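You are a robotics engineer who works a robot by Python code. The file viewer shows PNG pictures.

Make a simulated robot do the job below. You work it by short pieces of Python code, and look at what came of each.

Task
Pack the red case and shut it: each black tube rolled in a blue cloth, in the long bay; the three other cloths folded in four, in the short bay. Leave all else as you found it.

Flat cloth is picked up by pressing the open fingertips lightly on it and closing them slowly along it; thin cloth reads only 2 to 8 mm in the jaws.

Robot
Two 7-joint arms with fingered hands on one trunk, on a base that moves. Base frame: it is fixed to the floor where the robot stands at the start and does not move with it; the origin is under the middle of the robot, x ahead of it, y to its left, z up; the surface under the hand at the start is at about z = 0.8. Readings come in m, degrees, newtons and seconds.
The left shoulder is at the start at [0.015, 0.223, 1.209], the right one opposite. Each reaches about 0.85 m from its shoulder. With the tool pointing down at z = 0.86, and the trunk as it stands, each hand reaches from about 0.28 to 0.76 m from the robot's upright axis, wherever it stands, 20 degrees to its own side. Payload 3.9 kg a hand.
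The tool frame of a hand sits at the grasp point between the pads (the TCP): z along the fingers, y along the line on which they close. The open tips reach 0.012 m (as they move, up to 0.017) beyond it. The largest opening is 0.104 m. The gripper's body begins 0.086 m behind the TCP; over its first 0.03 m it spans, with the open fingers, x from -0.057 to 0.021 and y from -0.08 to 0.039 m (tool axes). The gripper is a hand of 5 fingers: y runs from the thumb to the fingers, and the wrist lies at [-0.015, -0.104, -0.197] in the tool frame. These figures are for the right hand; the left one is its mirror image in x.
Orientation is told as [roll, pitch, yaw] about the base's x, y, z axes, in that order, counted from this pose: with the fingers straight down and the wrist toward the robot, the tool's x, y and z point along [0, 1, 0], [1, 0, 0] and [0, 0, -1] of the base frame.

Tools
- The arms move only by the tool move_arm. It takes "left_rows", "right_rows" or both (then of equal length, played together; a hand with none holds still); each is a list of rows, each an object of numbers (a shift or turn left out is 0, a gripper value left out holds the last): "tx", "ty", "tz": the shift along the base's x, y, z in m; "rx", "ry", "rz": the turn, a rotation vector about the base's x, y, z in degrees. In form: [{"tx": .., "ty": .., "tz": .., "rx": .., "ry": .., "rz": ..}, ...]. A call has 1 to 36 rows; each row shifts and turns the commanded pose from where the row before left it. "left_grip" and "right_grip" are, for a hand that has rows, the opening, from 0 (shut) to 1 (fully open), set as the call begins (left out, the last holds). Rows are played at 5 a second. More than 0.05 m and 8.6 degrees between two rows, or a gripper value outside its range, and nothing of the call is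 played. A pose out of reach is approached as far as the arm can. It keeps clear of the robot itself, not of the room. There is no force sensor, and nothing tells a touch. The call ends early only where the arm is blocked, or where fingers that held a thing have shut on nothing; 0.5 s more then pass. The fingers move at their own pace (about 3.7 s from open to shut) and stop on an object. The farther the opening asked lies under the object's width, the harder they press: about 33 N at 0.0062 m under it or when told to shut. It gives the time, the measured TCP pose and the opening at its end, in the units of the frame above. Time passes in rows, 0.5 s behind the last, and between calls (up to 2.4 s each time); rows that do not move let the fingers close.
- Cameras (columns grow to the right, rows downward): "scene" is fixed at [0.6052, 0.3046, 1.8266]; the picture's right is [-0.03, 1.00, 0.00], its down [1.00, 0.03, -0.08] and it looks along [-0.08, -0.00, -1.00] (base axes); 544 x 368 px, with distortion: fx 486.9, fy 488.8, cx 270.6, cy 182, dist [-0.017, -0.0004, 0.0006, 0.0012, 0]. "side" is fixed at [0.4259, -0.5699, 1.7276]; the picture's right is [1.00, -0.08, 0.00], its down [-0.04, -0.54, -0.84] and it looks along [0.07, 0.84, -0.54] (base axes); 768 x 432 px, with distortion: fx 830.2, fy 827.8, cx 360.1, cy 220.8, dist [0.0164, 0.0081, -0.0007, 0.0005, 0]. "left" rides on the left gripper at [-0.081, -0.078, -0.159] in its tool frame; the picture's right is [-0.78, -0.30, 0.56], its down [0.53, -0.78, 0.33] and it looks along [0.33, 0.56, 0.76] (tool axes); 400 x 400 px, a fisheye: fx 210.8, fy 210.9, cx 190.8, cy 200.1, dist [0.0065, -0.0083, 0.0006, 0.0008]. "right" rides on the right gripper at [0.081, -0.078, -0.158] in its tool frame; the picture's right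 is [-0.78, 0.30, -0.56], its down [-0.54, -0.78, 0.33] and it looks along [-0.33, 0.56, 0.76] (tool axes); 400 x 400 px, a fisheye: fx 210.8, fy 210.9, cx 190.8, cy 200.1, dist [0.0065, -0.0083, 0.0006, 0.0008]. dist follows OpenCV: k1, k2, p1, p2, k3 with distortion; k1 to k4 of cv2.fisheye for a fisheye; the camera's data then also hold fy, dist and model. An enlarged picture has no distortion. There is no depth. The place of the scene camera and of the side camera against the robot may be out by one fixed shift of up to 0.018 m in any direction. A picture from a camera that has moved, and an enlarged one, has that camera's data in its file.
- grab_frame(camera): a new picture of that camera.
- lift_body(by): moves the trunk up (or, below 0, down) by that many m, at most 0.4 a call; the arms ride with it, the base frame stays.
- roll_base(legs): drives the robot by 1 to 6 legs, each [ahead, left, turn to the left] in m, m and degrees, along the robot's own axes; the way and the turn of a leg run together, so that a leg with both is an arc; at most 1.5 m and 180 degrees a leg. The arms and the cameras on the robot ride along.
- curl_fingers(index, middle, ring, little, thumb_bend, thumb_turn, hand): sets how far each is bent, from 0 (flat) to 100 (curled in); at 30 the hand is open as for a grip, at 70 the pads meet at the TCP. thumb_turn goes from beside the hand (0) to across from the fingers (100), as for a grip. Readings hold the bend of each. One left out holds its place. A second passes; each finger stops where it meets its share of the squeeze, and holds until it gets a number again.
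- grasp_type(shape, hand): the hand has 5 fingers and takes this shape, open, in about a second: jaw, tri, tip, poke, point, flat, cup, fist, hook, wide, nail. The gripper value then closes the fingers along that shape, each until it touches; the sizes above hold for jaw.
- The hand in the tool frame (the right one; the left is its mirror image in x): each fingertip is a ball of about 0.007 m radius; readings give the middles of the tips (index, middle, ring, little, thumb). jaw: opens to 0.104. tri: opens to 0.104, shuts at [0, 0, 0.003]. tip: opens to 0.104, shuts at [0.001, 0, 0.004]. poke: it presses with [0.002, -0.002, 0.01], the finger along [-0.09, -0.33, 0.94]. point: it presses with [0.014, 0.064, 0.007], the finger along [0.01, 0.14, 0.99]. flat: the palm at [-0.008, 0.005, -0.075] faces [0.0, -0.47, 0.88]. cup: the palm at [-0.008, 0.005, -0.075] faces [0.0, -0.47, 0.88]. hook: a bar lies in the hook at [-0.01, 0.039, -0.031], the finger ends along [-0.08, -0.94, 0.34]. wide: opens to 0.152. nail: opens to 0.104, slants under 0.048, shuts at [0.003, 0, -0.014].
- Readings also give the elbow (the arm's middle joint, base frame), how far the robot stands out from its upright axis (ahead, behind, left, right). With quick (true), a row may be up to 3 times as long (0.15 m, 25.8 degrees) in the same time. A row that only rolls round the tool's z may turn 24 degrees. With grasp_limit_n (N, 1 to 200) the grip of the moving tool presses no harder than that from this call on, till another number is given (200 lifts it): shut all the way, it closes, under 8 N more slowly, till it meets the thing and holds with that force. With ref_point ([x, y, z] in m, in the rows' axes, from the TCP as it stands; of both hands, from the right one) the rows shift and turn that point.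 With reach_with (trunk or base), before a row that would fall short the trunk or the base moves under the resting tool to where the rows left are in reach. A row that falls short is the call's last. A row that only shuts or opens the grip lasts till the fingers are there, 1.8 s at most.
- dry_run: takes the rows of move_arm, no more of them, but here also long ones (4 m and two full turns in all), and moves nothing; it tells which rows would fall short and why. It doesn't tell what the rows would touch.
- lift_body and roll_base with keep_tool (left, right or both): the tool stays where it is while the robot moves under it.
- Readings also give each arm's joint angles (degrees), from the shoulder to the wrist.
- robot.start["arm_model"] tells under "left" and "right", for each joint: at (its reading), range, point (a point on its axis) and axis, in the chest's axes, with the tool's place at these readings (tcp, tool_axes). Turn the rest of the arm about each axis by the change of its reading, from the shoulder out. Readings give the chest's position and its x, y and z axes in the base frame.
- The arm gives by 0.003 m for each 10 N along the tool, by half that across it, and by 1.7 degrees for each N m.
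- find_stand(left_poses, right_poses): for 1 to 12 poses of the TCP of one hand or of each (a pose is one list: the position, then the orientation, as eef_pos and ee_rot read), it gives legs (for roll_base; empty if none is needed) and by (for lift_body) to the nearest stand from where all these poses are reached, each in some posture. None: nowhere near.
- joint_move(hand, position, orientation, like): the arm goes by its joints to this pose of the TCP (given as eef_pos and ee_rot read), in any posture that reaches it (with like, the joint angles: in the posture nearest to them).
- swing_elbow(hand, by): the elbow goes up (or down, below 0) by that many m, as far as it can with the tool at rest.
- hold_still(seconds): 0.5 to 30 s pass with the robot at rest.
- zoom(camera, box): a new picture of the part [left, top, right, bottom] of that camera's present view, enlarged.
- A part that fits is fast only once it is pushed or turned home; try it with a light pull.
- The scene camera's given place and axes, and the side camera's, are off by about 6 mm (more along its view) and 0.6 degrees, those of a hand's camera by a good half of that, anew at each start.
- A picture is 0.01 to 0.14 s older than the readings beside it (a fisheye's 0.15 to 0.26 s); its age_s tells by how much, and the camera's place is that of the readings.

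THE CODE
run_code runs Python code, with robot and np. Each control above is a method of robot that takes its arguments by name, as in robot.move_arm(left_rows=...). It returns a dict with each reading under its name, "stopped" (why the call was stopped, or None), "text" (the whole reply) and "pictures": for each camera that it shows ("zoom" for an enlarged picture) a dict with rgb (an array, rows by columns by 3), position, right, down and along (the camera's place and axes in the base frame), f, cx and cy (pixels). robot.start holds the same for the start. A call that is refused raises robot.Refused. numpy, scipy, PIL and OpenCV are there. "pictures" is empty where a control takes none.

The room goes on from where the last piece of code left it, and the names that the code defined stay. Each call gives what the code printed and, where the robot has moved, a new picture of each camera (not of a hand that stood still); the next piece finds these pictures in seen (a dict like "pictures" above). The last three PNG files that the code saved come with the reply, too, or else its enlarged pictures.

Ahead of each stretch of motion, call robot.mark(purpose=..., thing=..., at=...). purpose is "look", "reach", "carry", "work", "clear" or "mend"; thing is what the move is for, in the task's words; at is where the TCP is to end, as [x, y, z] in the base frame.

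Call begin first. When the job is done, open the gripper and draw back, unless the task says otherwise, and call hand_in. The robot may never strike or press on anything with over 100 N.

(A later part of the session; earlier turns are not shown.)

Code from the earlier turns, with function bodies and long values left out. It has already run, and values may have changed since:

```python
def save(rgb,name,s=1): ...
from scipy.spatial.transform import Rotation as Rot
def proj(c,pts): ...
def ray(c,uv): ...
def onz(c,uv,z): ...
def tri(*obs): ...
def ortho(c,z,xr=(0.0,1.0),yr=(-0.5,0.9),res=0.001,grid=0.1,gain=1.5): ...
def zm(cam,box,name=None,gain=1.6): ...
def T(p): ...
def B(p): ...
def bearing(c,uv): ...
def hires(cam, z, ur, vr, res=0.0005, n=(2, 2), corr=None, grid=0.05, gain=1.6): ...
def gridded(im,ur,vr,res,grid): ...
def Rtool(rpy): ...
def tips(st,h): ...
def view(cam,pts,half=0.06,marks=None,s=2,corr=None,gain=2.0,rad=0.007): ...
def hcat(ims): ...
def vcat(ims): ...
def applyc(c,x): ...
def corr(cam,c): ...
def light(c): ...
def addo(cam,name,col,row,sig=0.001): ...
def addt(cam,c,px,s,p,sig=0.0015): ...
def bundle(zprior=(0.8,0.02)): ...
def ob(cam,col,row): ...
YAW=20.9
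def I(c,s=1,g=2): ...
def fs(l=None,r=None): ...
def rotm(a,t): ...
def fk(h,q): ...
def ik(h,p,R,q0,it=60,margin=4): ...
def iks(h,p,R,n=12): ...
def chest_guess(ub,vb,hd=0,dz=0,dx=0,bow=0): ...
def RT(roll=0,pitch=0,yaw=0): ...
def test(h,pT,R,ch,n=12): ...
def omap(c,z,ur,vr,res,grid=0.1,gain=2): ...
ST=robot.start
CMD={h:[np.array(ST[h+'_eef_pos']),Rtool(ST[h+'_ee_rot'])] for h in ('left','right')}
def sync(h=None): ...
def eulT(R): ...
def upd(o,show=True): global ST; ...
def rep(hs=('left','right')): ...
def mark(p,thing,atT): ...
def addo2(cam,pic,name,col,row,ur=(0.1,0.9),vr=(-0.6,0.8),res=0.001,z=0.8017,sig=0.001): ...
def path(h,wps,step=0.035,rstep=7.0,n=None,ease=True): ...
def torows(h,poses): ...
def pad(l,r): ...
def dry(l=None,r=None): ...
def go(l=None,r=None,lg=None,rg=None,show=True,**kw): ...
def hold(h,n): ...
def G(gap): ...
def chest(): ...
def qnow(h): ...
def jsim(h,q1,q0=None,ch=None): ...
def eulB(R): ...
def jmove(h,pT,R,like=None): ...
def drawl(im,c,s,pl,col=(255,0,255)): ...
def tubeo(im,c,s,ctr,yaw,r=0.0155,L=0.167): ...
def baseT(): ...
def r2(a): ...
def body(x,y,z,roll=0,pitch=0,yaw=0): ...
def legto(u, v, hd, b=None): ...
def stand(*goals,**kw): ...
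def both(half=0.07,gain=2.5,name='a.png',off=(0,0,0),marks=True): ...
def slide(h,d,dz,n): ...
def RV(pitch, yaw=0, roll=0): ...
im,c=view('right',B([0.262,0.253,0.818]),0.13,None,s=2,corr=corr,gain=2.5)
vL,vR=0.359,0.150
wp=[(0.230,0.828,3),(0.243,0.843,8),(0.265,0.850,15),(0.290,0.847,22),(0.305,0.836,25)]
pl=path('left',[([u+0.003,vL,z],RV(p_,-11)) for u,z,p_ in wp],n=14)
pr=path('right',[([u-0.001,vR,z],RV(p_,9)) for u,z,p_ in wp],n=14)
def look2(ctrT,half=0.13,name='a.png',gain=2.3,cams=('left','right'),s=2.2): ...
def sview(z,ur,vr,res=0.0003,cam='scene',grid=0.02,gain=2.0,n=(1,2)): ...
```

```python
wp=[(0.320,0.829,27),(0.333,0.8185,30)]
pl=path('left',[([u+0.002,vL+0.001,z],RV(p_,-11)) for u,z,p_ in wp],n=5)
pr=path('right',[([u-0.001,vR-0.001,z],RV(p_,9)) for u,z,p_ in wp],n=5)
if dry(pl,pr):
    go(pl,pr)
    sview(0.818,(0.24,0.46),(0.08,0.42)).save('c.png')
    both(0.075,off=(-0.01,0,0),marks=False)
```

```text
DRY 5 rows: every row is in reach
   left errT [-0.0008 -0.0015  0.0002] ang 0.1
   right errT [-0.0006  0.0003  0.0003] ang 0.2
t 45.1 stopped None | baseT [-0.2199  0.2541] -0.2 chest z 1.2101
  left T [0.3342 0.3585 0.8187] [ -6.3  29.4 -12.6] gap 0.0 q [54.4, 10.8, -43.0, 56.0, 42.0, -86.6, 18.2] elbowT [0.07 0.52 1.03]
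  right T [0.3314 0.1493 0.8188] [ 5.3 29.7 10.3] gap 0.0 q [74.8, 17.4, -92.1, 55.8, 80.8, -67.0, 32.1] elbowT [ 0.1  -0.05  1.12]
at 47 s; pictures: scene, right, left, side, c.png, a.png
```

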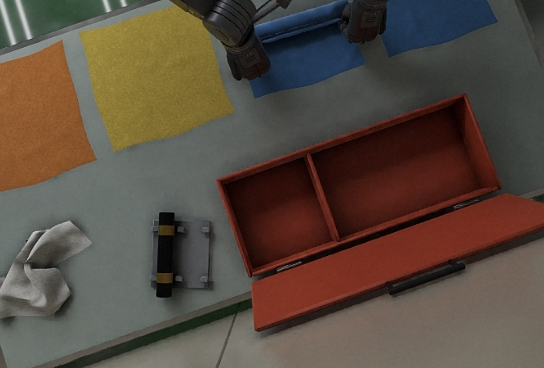

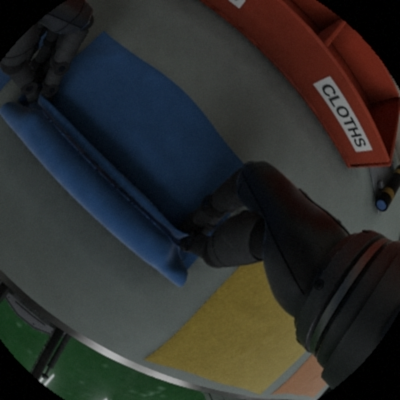

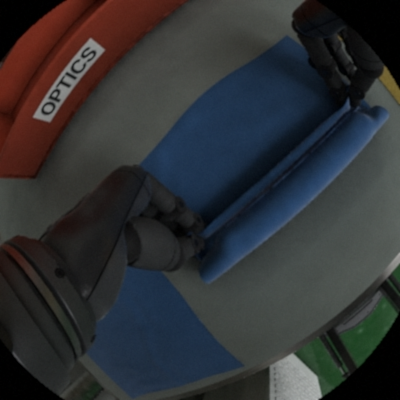

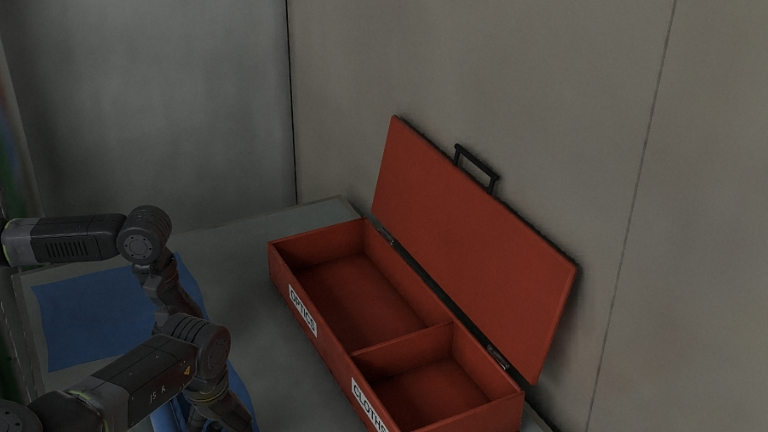

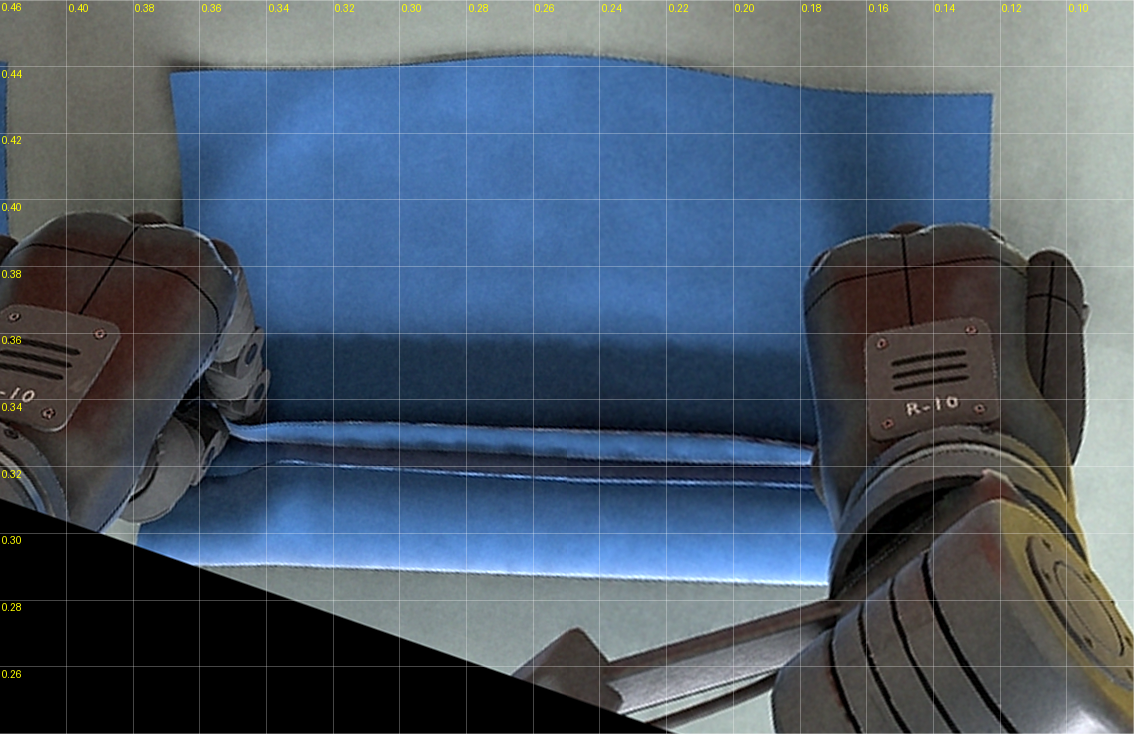

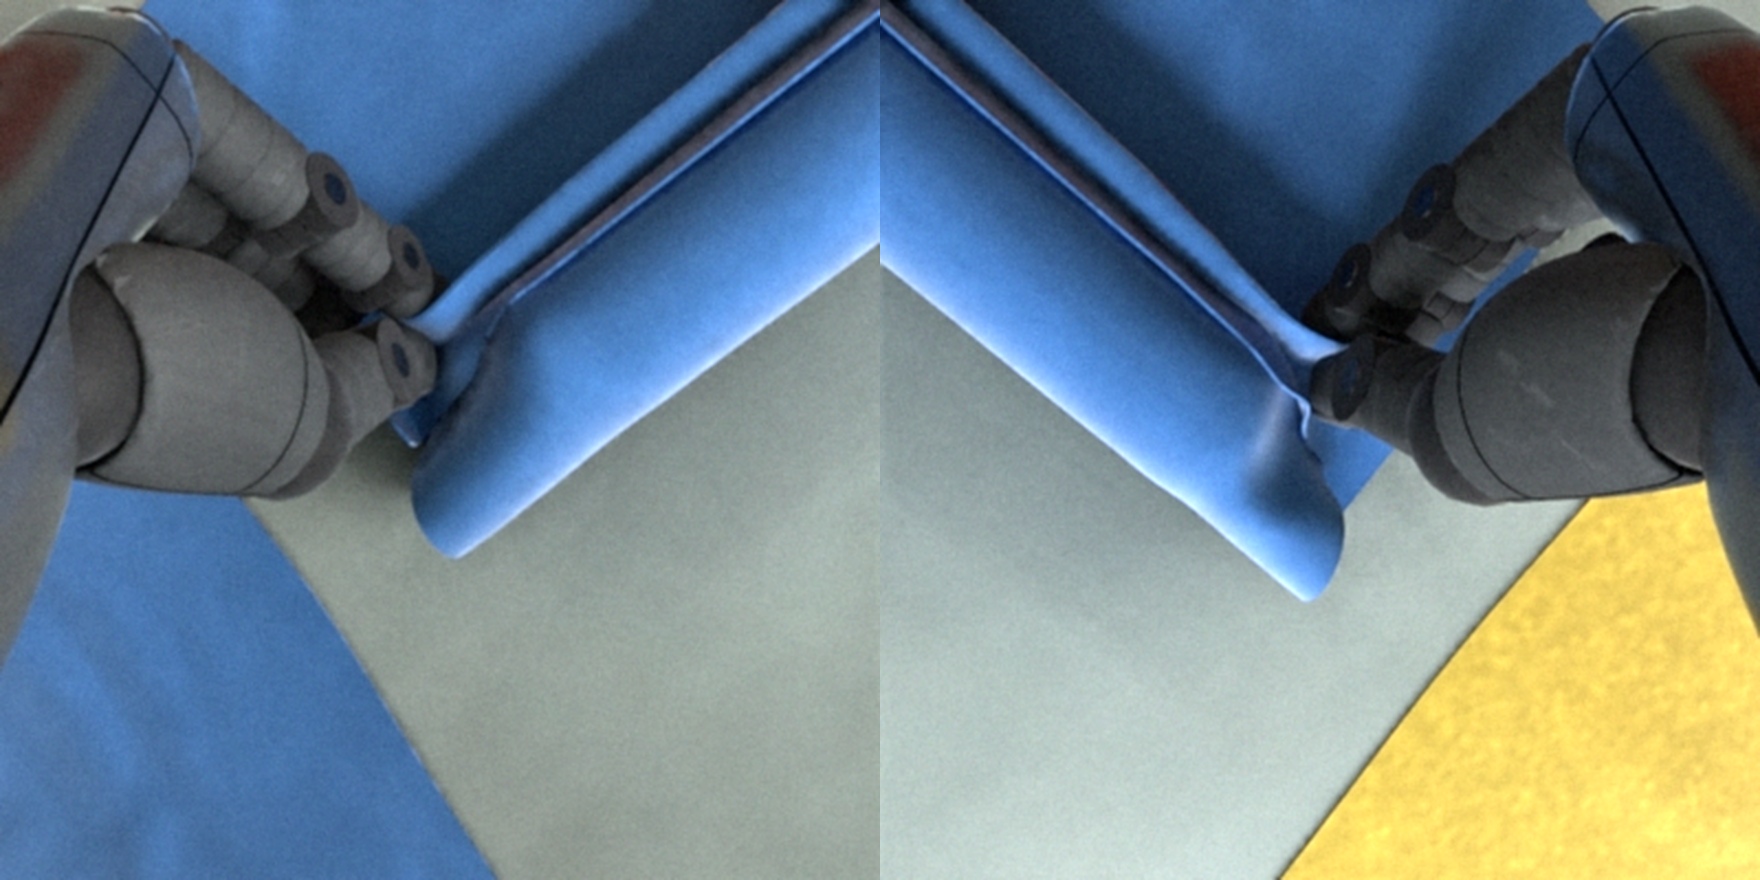

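```python
rep()
mark('clear','blue cloth',[0.30,0.15,0.90])
go(r=hold('right',1),rg=G(0.016))
pr=path('right',[([0.336,0.132,0.834],RV(27,9)),([0.33,0.125,0.865],RV(15,9)),([0.29,0.16,0.90],RV(-8,4))],step=0.025)
if dry(r=pr): go(r=pr)
sview(0.818,(0.24,0.46),(0.08,0.42)).save('c.png')
look2([0.31,0.25,0.82],half=0.13)
```

```text
t 45.1 stopped None | baseT [-0.2199  0.2541] -0.2 chest z 1.2101
  left T [0.3342 0.3585 0.8187] [ -6.3  29.4 -12.6] gap 0.0 q [54.4, 10.8, -43.0, 56.0, 42.0, -86.6, 18.2] elbowT [0.07 0.52 1.03]
  right T [0.3314 0.1493 0.8188] [ 5.3 29.7 10.3] gap 0.0 q [74.8, 17.4, -92.1, 55.8, 80.8, -67.0, 32.1] elbowT [ 0.1  -0.05  1.12]
   right errT [-0.0006 -0.0002  0.0007] ang 0.1
t 48.9 stopped None | baseT [-0.22    0.2542] -0.2 chest z 1.2101
  right T [0.3314 0.1488 0.8192] [ 5.2 29.6 10.3] gap 0.0109 q [74.8, 17.5, -92.1, 56.0, 80.8, -67.0, 32.2] elbowT [ 0.1  -0.05  1.12]
DRY 7 rows: every row is in reach
   right errT [-0.001   0.0005  0.0003] ang 0.2
t 50.9 stopped None | baseT [-0.22    0.2542] -0.2 chest z 1.2105
  right T [0.289  0.1605 0.9003] [-0.4 -8.   3.9] gap 0.018 q [78.4, 34.9, -98.6, 109.3, 28.6, -70.1, 85.5] elbowT [ 0.07 -0.14  1.15]
at 51 s; pictures: scene, right, side, c.png, a.png
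```

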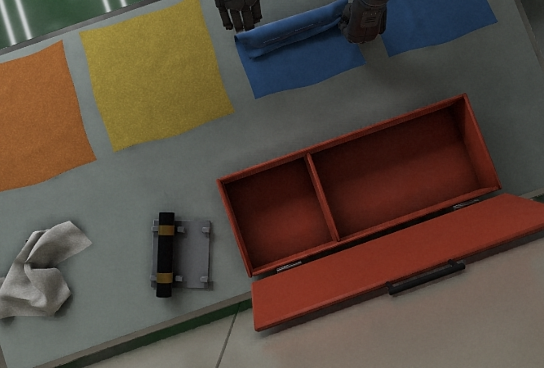

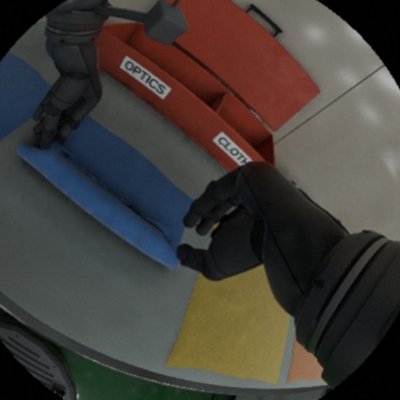

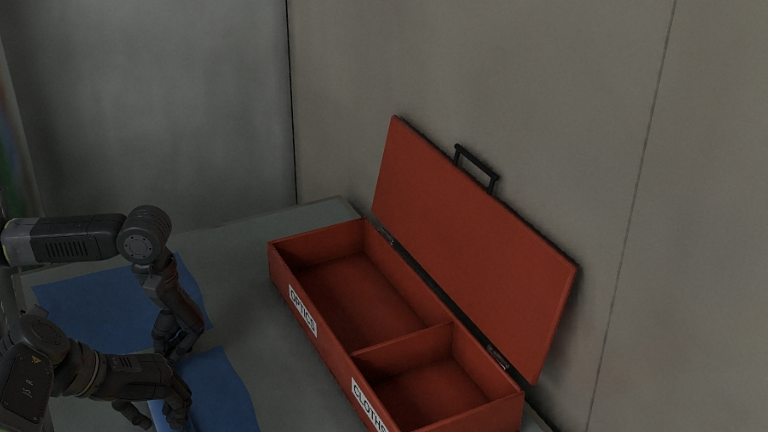

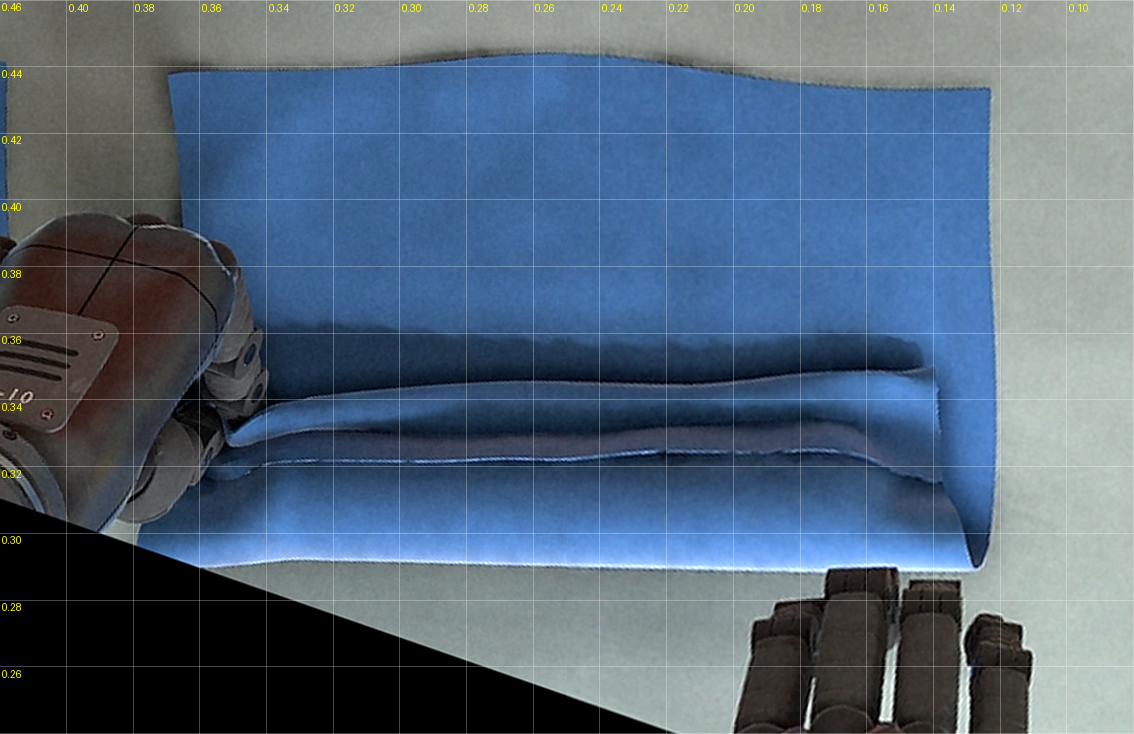

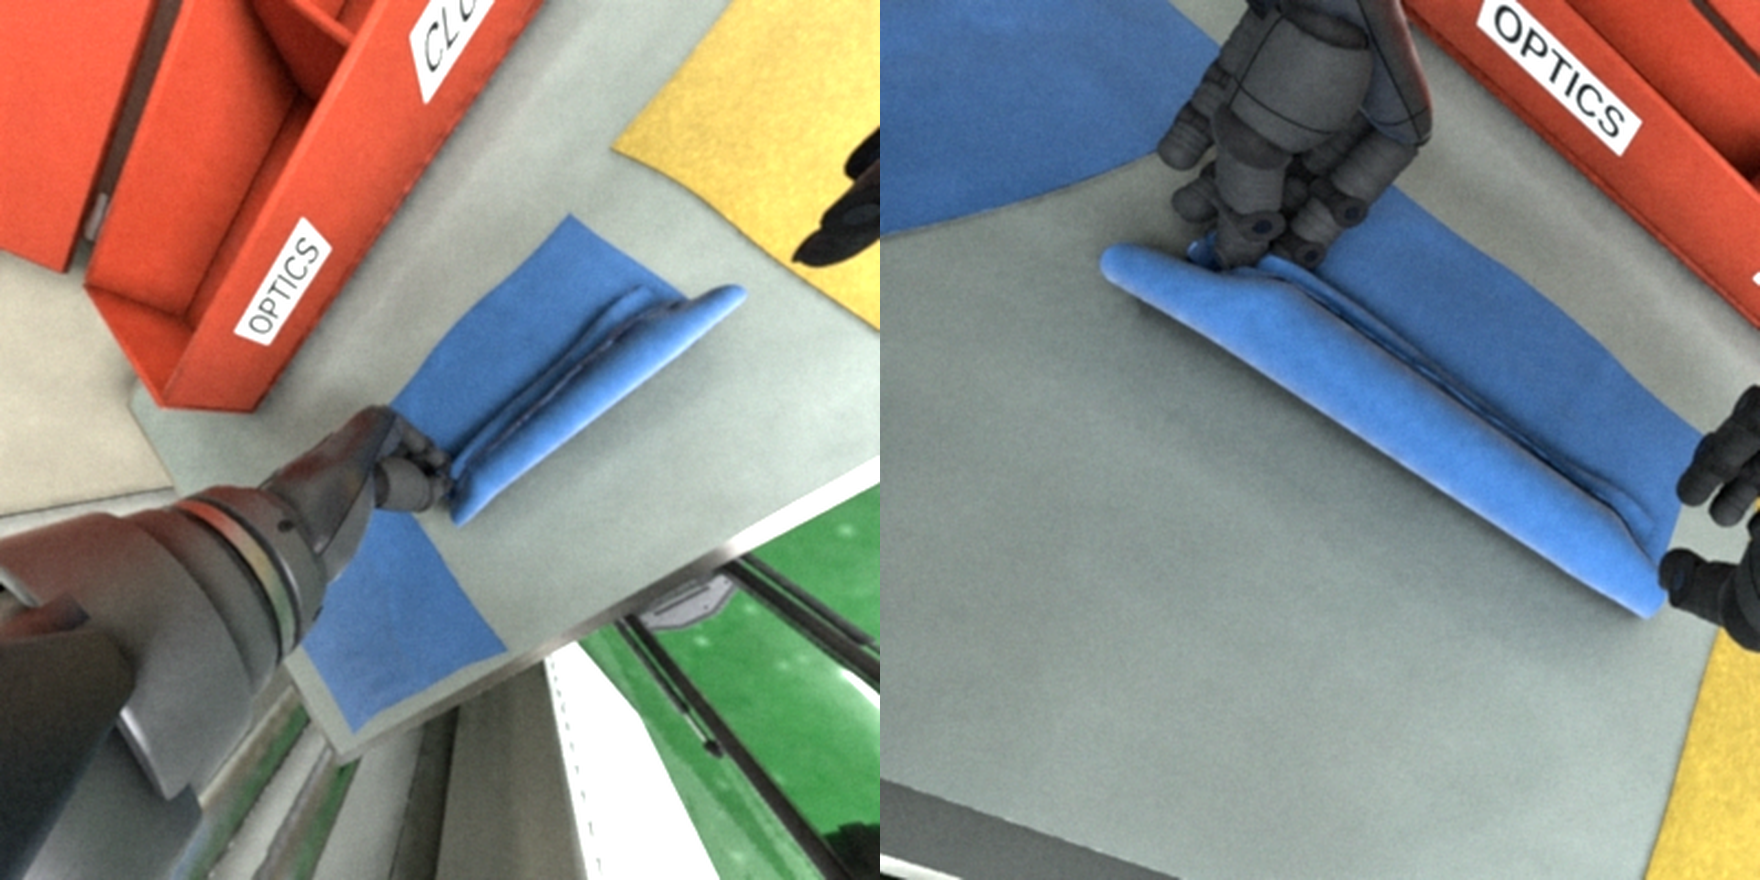

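```python
mark('reach','blue cloth',[0.20,0.26,0.83])
o=upd(robot.grasp_type(shape='flat',hand='right'))
ft=np.array(ST['right_fingertips']);print(ft,ST['right_bend'])
n_=np.array([0,-0.47,0.883]);a_=np.array([0,0.883,0.47]);palm=np.array([-0.008,0.005,-0.075])
print('along',(ft-palm)@a_,'normal',(ft-palm)@n_)
p=np.array(ST['right_eef_pos'])+Rtool(ST['right_ee_rot'])@np.array([0,0.03,-0.06])
hcat([view('left',p,0.13,tips(ST,'right'),s=2,corr=corr,gain=3)[0],view('side',p,0.13,tips(ST,'right'),s=1.4,corr=corr,gain=3)[0]]).save('a.png')
```

```text
t 51.8 stopped None | baseT [-0.22    0.2541] -0.2 chest z 1.2105
  left T [0.334  0.3583 0.8185] [ -6.   29.4 -12.5] gap 0.0 q [54.4, 10.7, -43.1, 55.7, 41.9, -86.5, 18.1] elbowT [0.07 0.52 1.03]
  right T [0.2893 0.1602 0.9004] [-0.4 -7.9  3.9] gap 0.0959 q [78.5, 34.9, -98.6, 109.2, 28.9, -70.0, 85.3] elbowT [ 0.07 -0.14  1.15]
[[ 0.0114  0.0946 -0.0226]
 [-0.011   0.1029 -0.0158]
 [-0.0329  0.0961 -0.022 ]
 [-0.055   0.0708 -0.0307]
 [ 0.0471  0.0529 -0.0462]] [2.0, 2.0, 0.0, 9.0, 33.0, 9.0]
along [0.1037 0.1143 0.1054 0.0789 0.0558] normal [0.0042 0.0063 0.004  0.0082 0.0029]
at 52 s; pictures: scene, right, side, a.png
```

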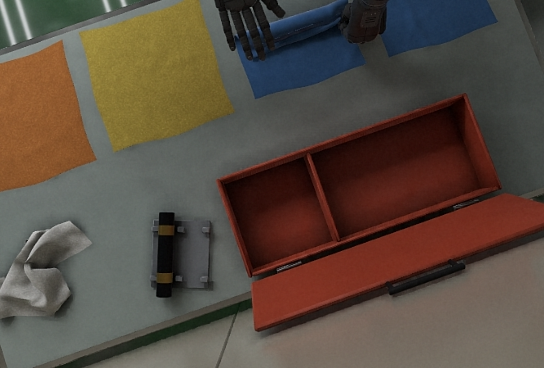

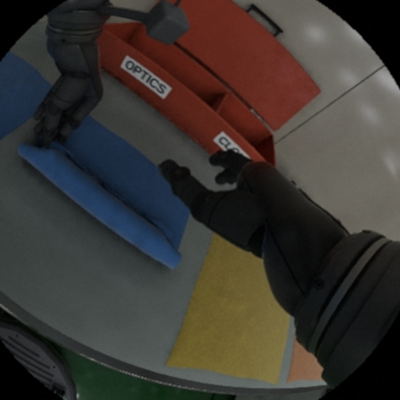

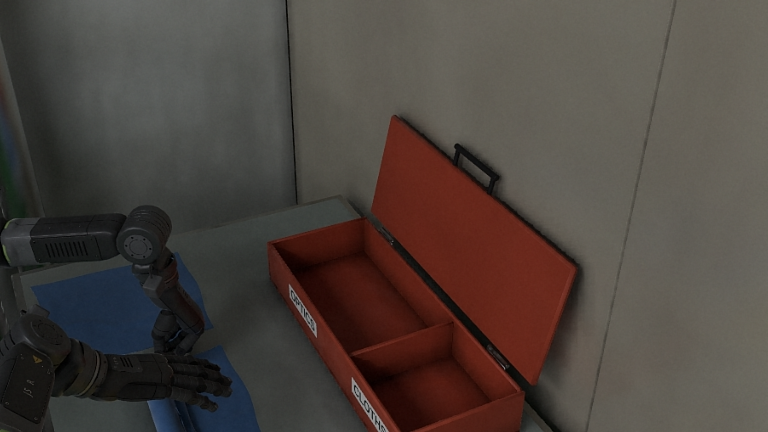

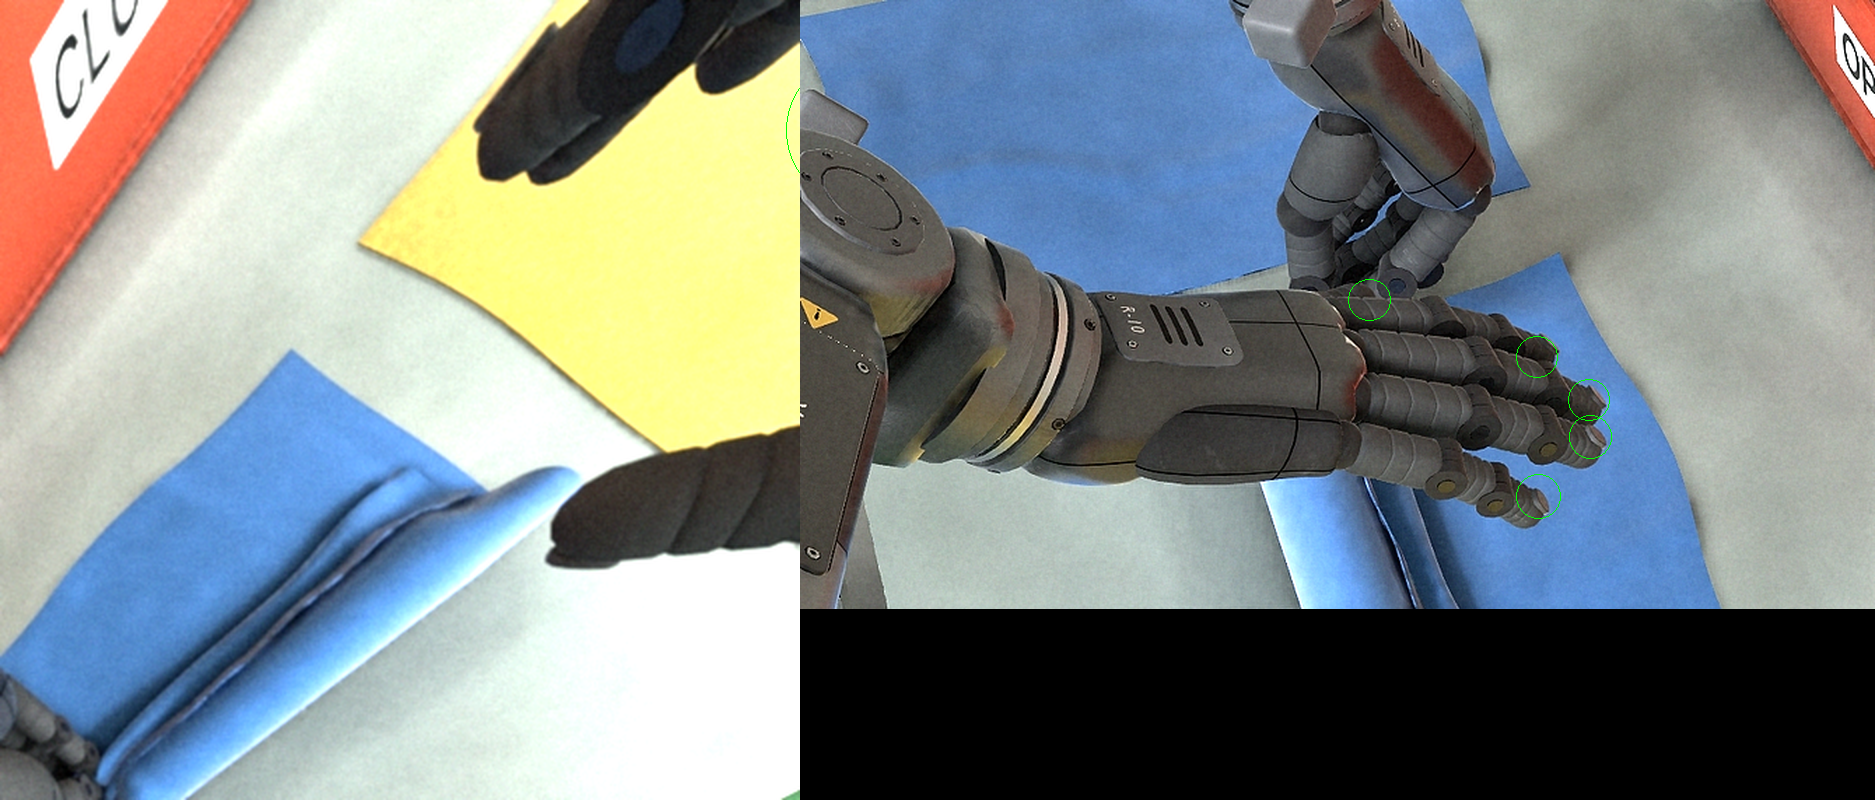

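```python
o=upd(robot.curl_fingers(index=2,middle=0,ring=0,little=0,thumb_bend=15,thumb_turn=0,hand='right'),False)
ft=np.array(ST['right_fingertips']);print(ft,ST['right_bend'])
print('along',(ft-palm)@a_,'normal',(ft-palm)@n_)
for pit in (-28,-32,-36): print(pit,T((RV(pit)@ft.T).T).round(4).tolist())
p=np.array(ST['right_eef_pos'])+Rtool(ST['right_ee_rot'])@np.array([0,0.04,-0.06])
hcat([view('right',p,0.07,tips(ST,'right'),s=2,corr=corr,gain=3)[0],view('side',p,0.13,tips(ST,'right'),s=1.4,corr=corr,gain=3)[0]]).save('a.png')
```

```text
[[ 0.0123  0.0929 -0.0233]
 [-0.011   0.1054 -0.0184]
 [-0.033   0.0997 -0.025 ]
 [-0.0549  0.0765 -0.0365]
 [ 0.1083 -0.0239 -0.0781]] [2.0, 0.0, 0.0, 0.0, 33.0, 1.0]
along [ 0.1019  0.1153  0.1071  0.0812 -0.027 ] normal [ 0.0043  0.0028 -0.0004  0.0004  0.0108]
-28 [[0.0711, 0.0123, 0.0642], [0.0844, -0.011, 0.0657], [0.0763, -0.033, 0.0689], [0.0504, -0.0549, 0.0681], [-0.0578, 0.1083, 0.0577]]
-32 [[0.0664, 0.0123, 0.069], [0.0796, -0.011, 0.0715], [0.0713, -0.033, 0.074], [0.0455, -0.0549, 0.0715], [-0.0617, 0.1083, 0.0536]]
-36 [[0.0615, 0.0123, 0.0735], [0.0745, -0.011, 0.0768], [0.066, -0.033, 0.0788], [0.0404, -0.0549, 0.0745], [-0.0652, 0.1083, 0.0491]]
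at 53 s; pictures: scene, right, side, a.png
```

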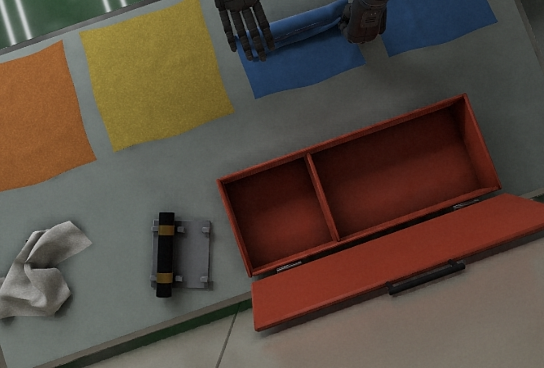

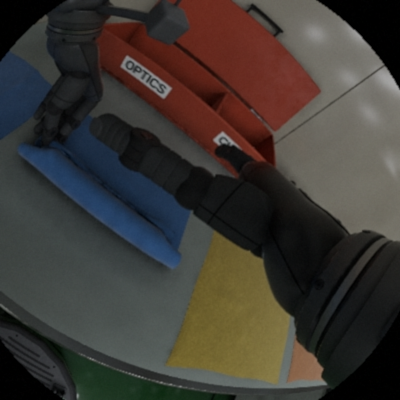

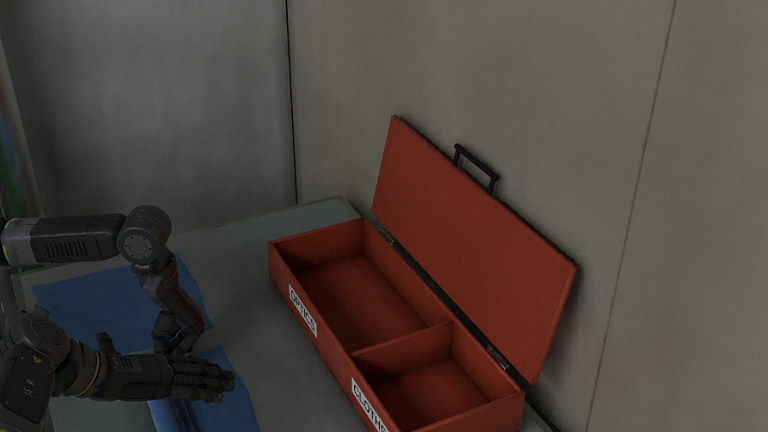

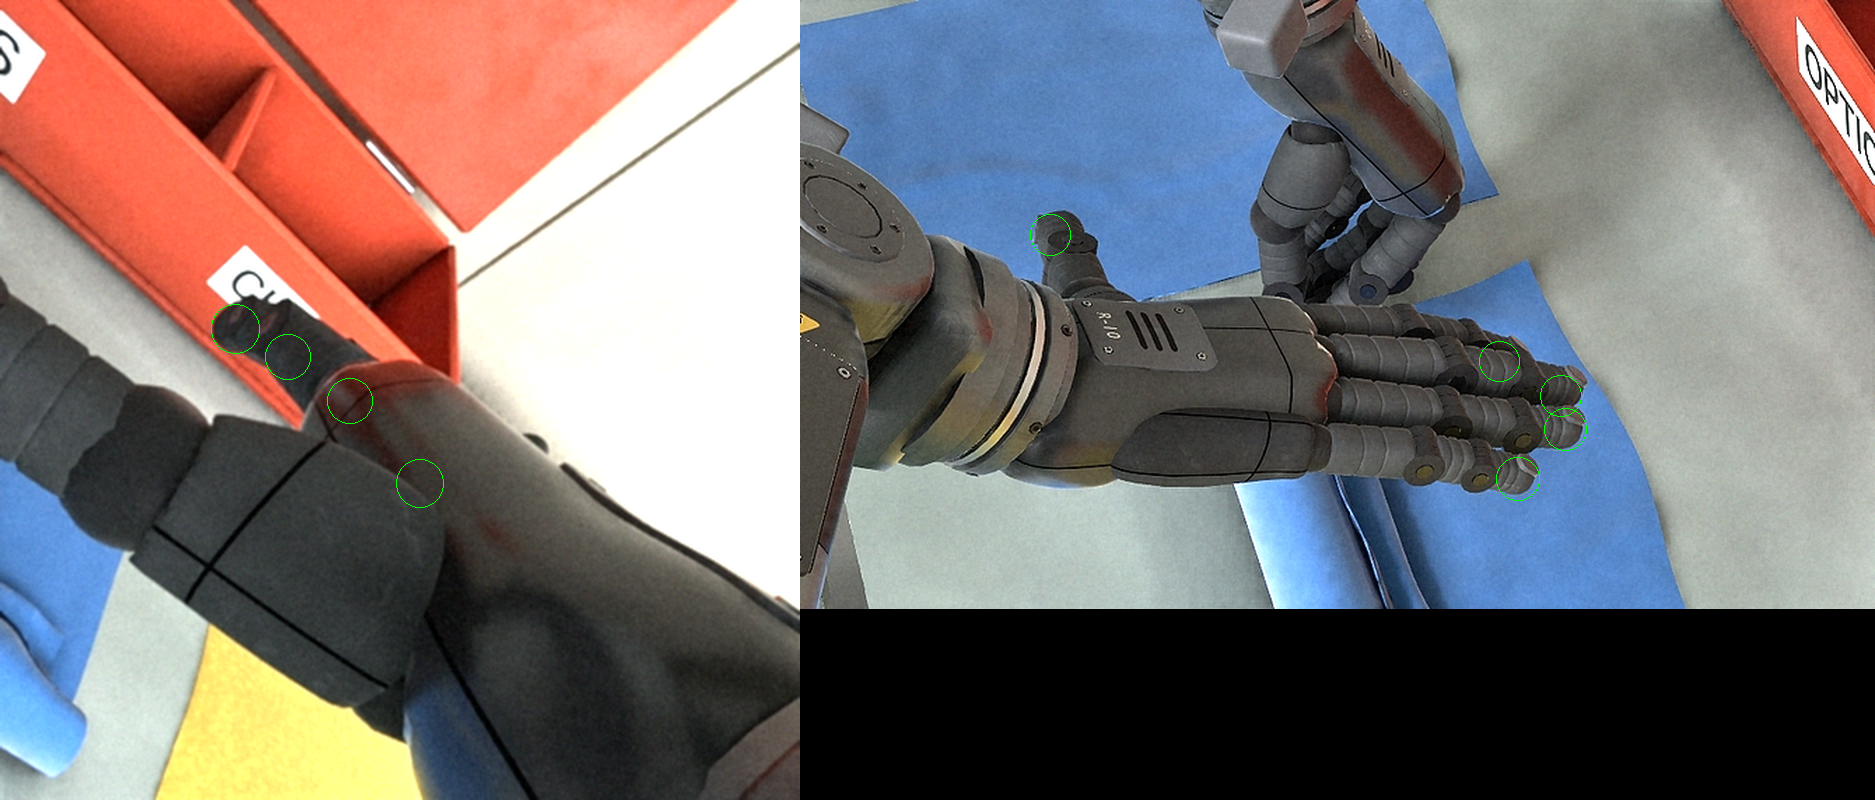

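```python
go(l=hold('left',1),lg=G(0.018))
pl=path('left',[([0.339,0.377,0.834],RV(27,-11)),([0.335,0.395,0.865],RV(15,-14)),([0.36,0.47,0.93],RV(-5,-25))],step=0.025)
Rf=RV(-30,-1)
pr=hold('right',3)+path('right',[([0.245,0.24,0.83],RV(-26,0)),([0.241,0.265,0.792],Rf),([0.241,0.265,0.782],Rf)],step=0.025)
pr+=[(B([0.241,0.265,0.778]),Rf),(B([0.241,0.265,0.7745]),Rf)]
if dry(pl,pr):
    go(pl,pr);print(T(tips(ST,'right')),ST['right_bend'])
    look2([0.31,0.25,0.82],half=0.11);sview(0.818,(0.24,0.46),(0.08,0.42)).save('c.png')
```

```text
left errT [-0.0009 -0.0017  0.0004] ang 0.2
t 54.5 stopped None | baseT [-0.22    0.2541] -0.2 chest z 1.2105
  left T [0.3341 0.3583 0.8189] [ -6.   29.4 -12.5] gap 0.0187 q [54.4, 10.7, -43.1, 55.8, 41.9, -86.5, 18.1] elbowT [0.07 0.52 1.03]
DRY 13 rows: every row is in reach
   left errT [-0.0003 -0.0012 -0.0001] ang 0.2
   right errT [-0.0006 -0.0005  0.0002] ang 0.2
t 58.4 stopped None | baseT [-0.22    0.2542] -0.2 chest z 1.2094
  left T [0.3597 0.4688 0.9299] [  2.2  -4.3 -25.1] gap 0.0184 q [44.7, 36.7, -34.5, 92.6, 46.6, -69.6, 5.4] elbowT [-0.    0.66  1.03]
  right T [0.2404 0.2645 0.7747] [  0.4 -30.   -1.1] gap 0.1618 q [56.3, 12.4, -111.1, 93.5, -15.3, -86.6, 113.0] elbowT [ 0.06 -0.03  1.02]
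[[0.3094 0.2754 0.8414]
 [0.3223 0.2518 0.8433]
 [0.3136 0.2295 0.8441]
 [0.2875 0.2085 0.8442]
 [0.1643 0.3732 0.8297]] [2.0, 0.0, 0.0, 0.0, 15.0, 4.0]
at 58 s; pictures: scene, right, left, side, a.png, c.png
```

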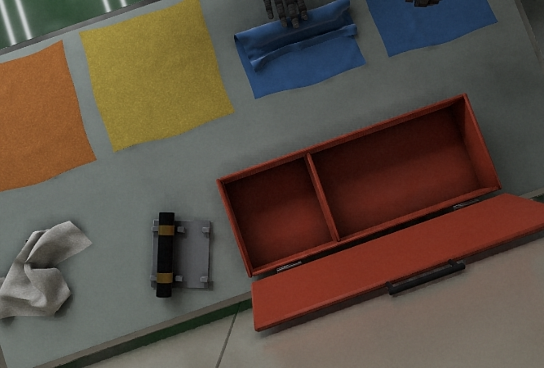

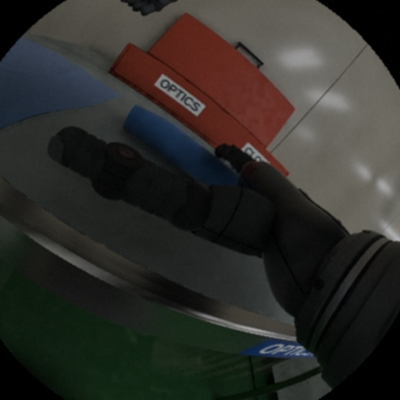

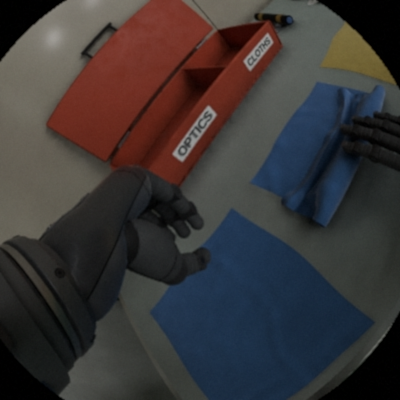

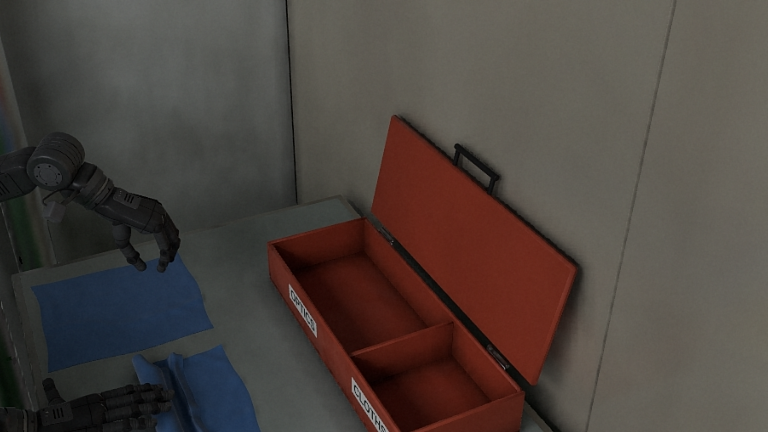

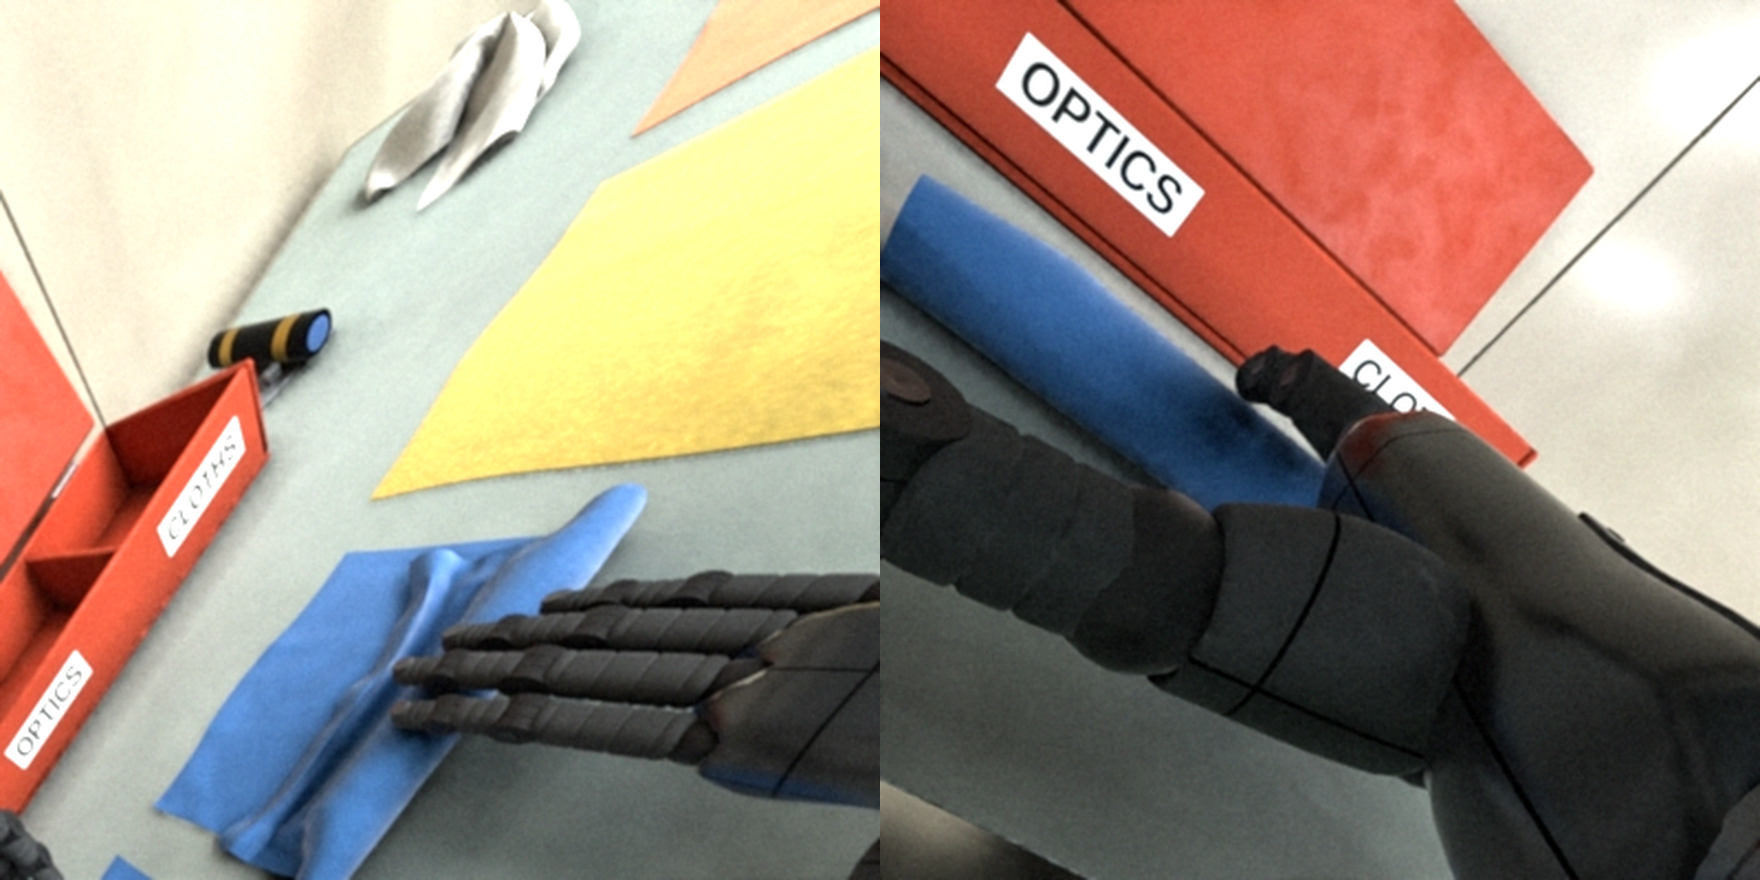

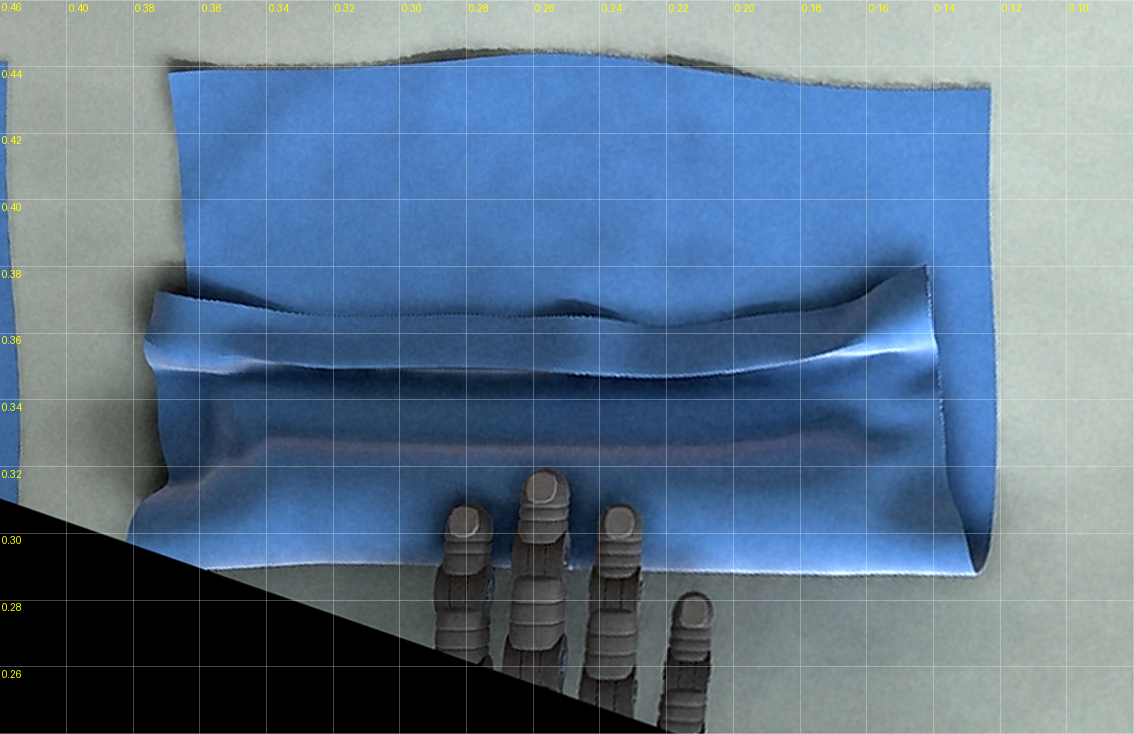

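```python
mark('work','black tube',[0.30,0.264,0.771])
def stroke(h,du,z0,z1,n,yaw=-1):
    p=T(CMD[h][0]);R=CMD[h][1];d=np.array([np.cos(np.radians(yaw)),np.sin(np.radians(yaw)),0])
    return [(B(np.array([p[0],p[1],0])+d*du*(i+1)/n+[0,0,z0+(z1-z0)*(i+1)/n]),R) for i in range(n)]
pr=[(B([0.241,0.265,0.7715]),Rf)]+stroke('right',0.06,0.7715,0.7705,6)
if dry(r=pr):
    go(r=pr);print(T(tips(ST,'right')),ST['right_bend'])
    look2([0.33,0.27,0.82],half=0.11);sview(0.818,(0.24,0.46),(0.08,0.42)).save('c.png')
```

```text
DRY 7 rows: every row is in reach
   right errT [-0.0006 -0.0005 -0.0003] ang 0.2
t 60.2 stopped None | baseT [-0.22    0.2542] -0.2 chest z 1.2102
  right T [0.3004 0.2635 0.7702] [  0.4 -30.   -1.1] gap 0.1618 q [58.4, 10.8, -108.7, 82.9, -12.9, -76.4, 112.6] elbowT [ 0.07 -0.02  1.03]
[[0.3693 0.2743 0.8369]
 [0.3822 0.2508 0.8388]
 [0.3736 0.2284 0.8396]
 [0.3475 0.2074 0.8397]
 [0.2242 0.3722 0.8252]] [2.0, 0.0, 0.0, 0.0, 15.0, 4.0]
at 60 s; pictures: scene, right, side, a.png, c.png
```

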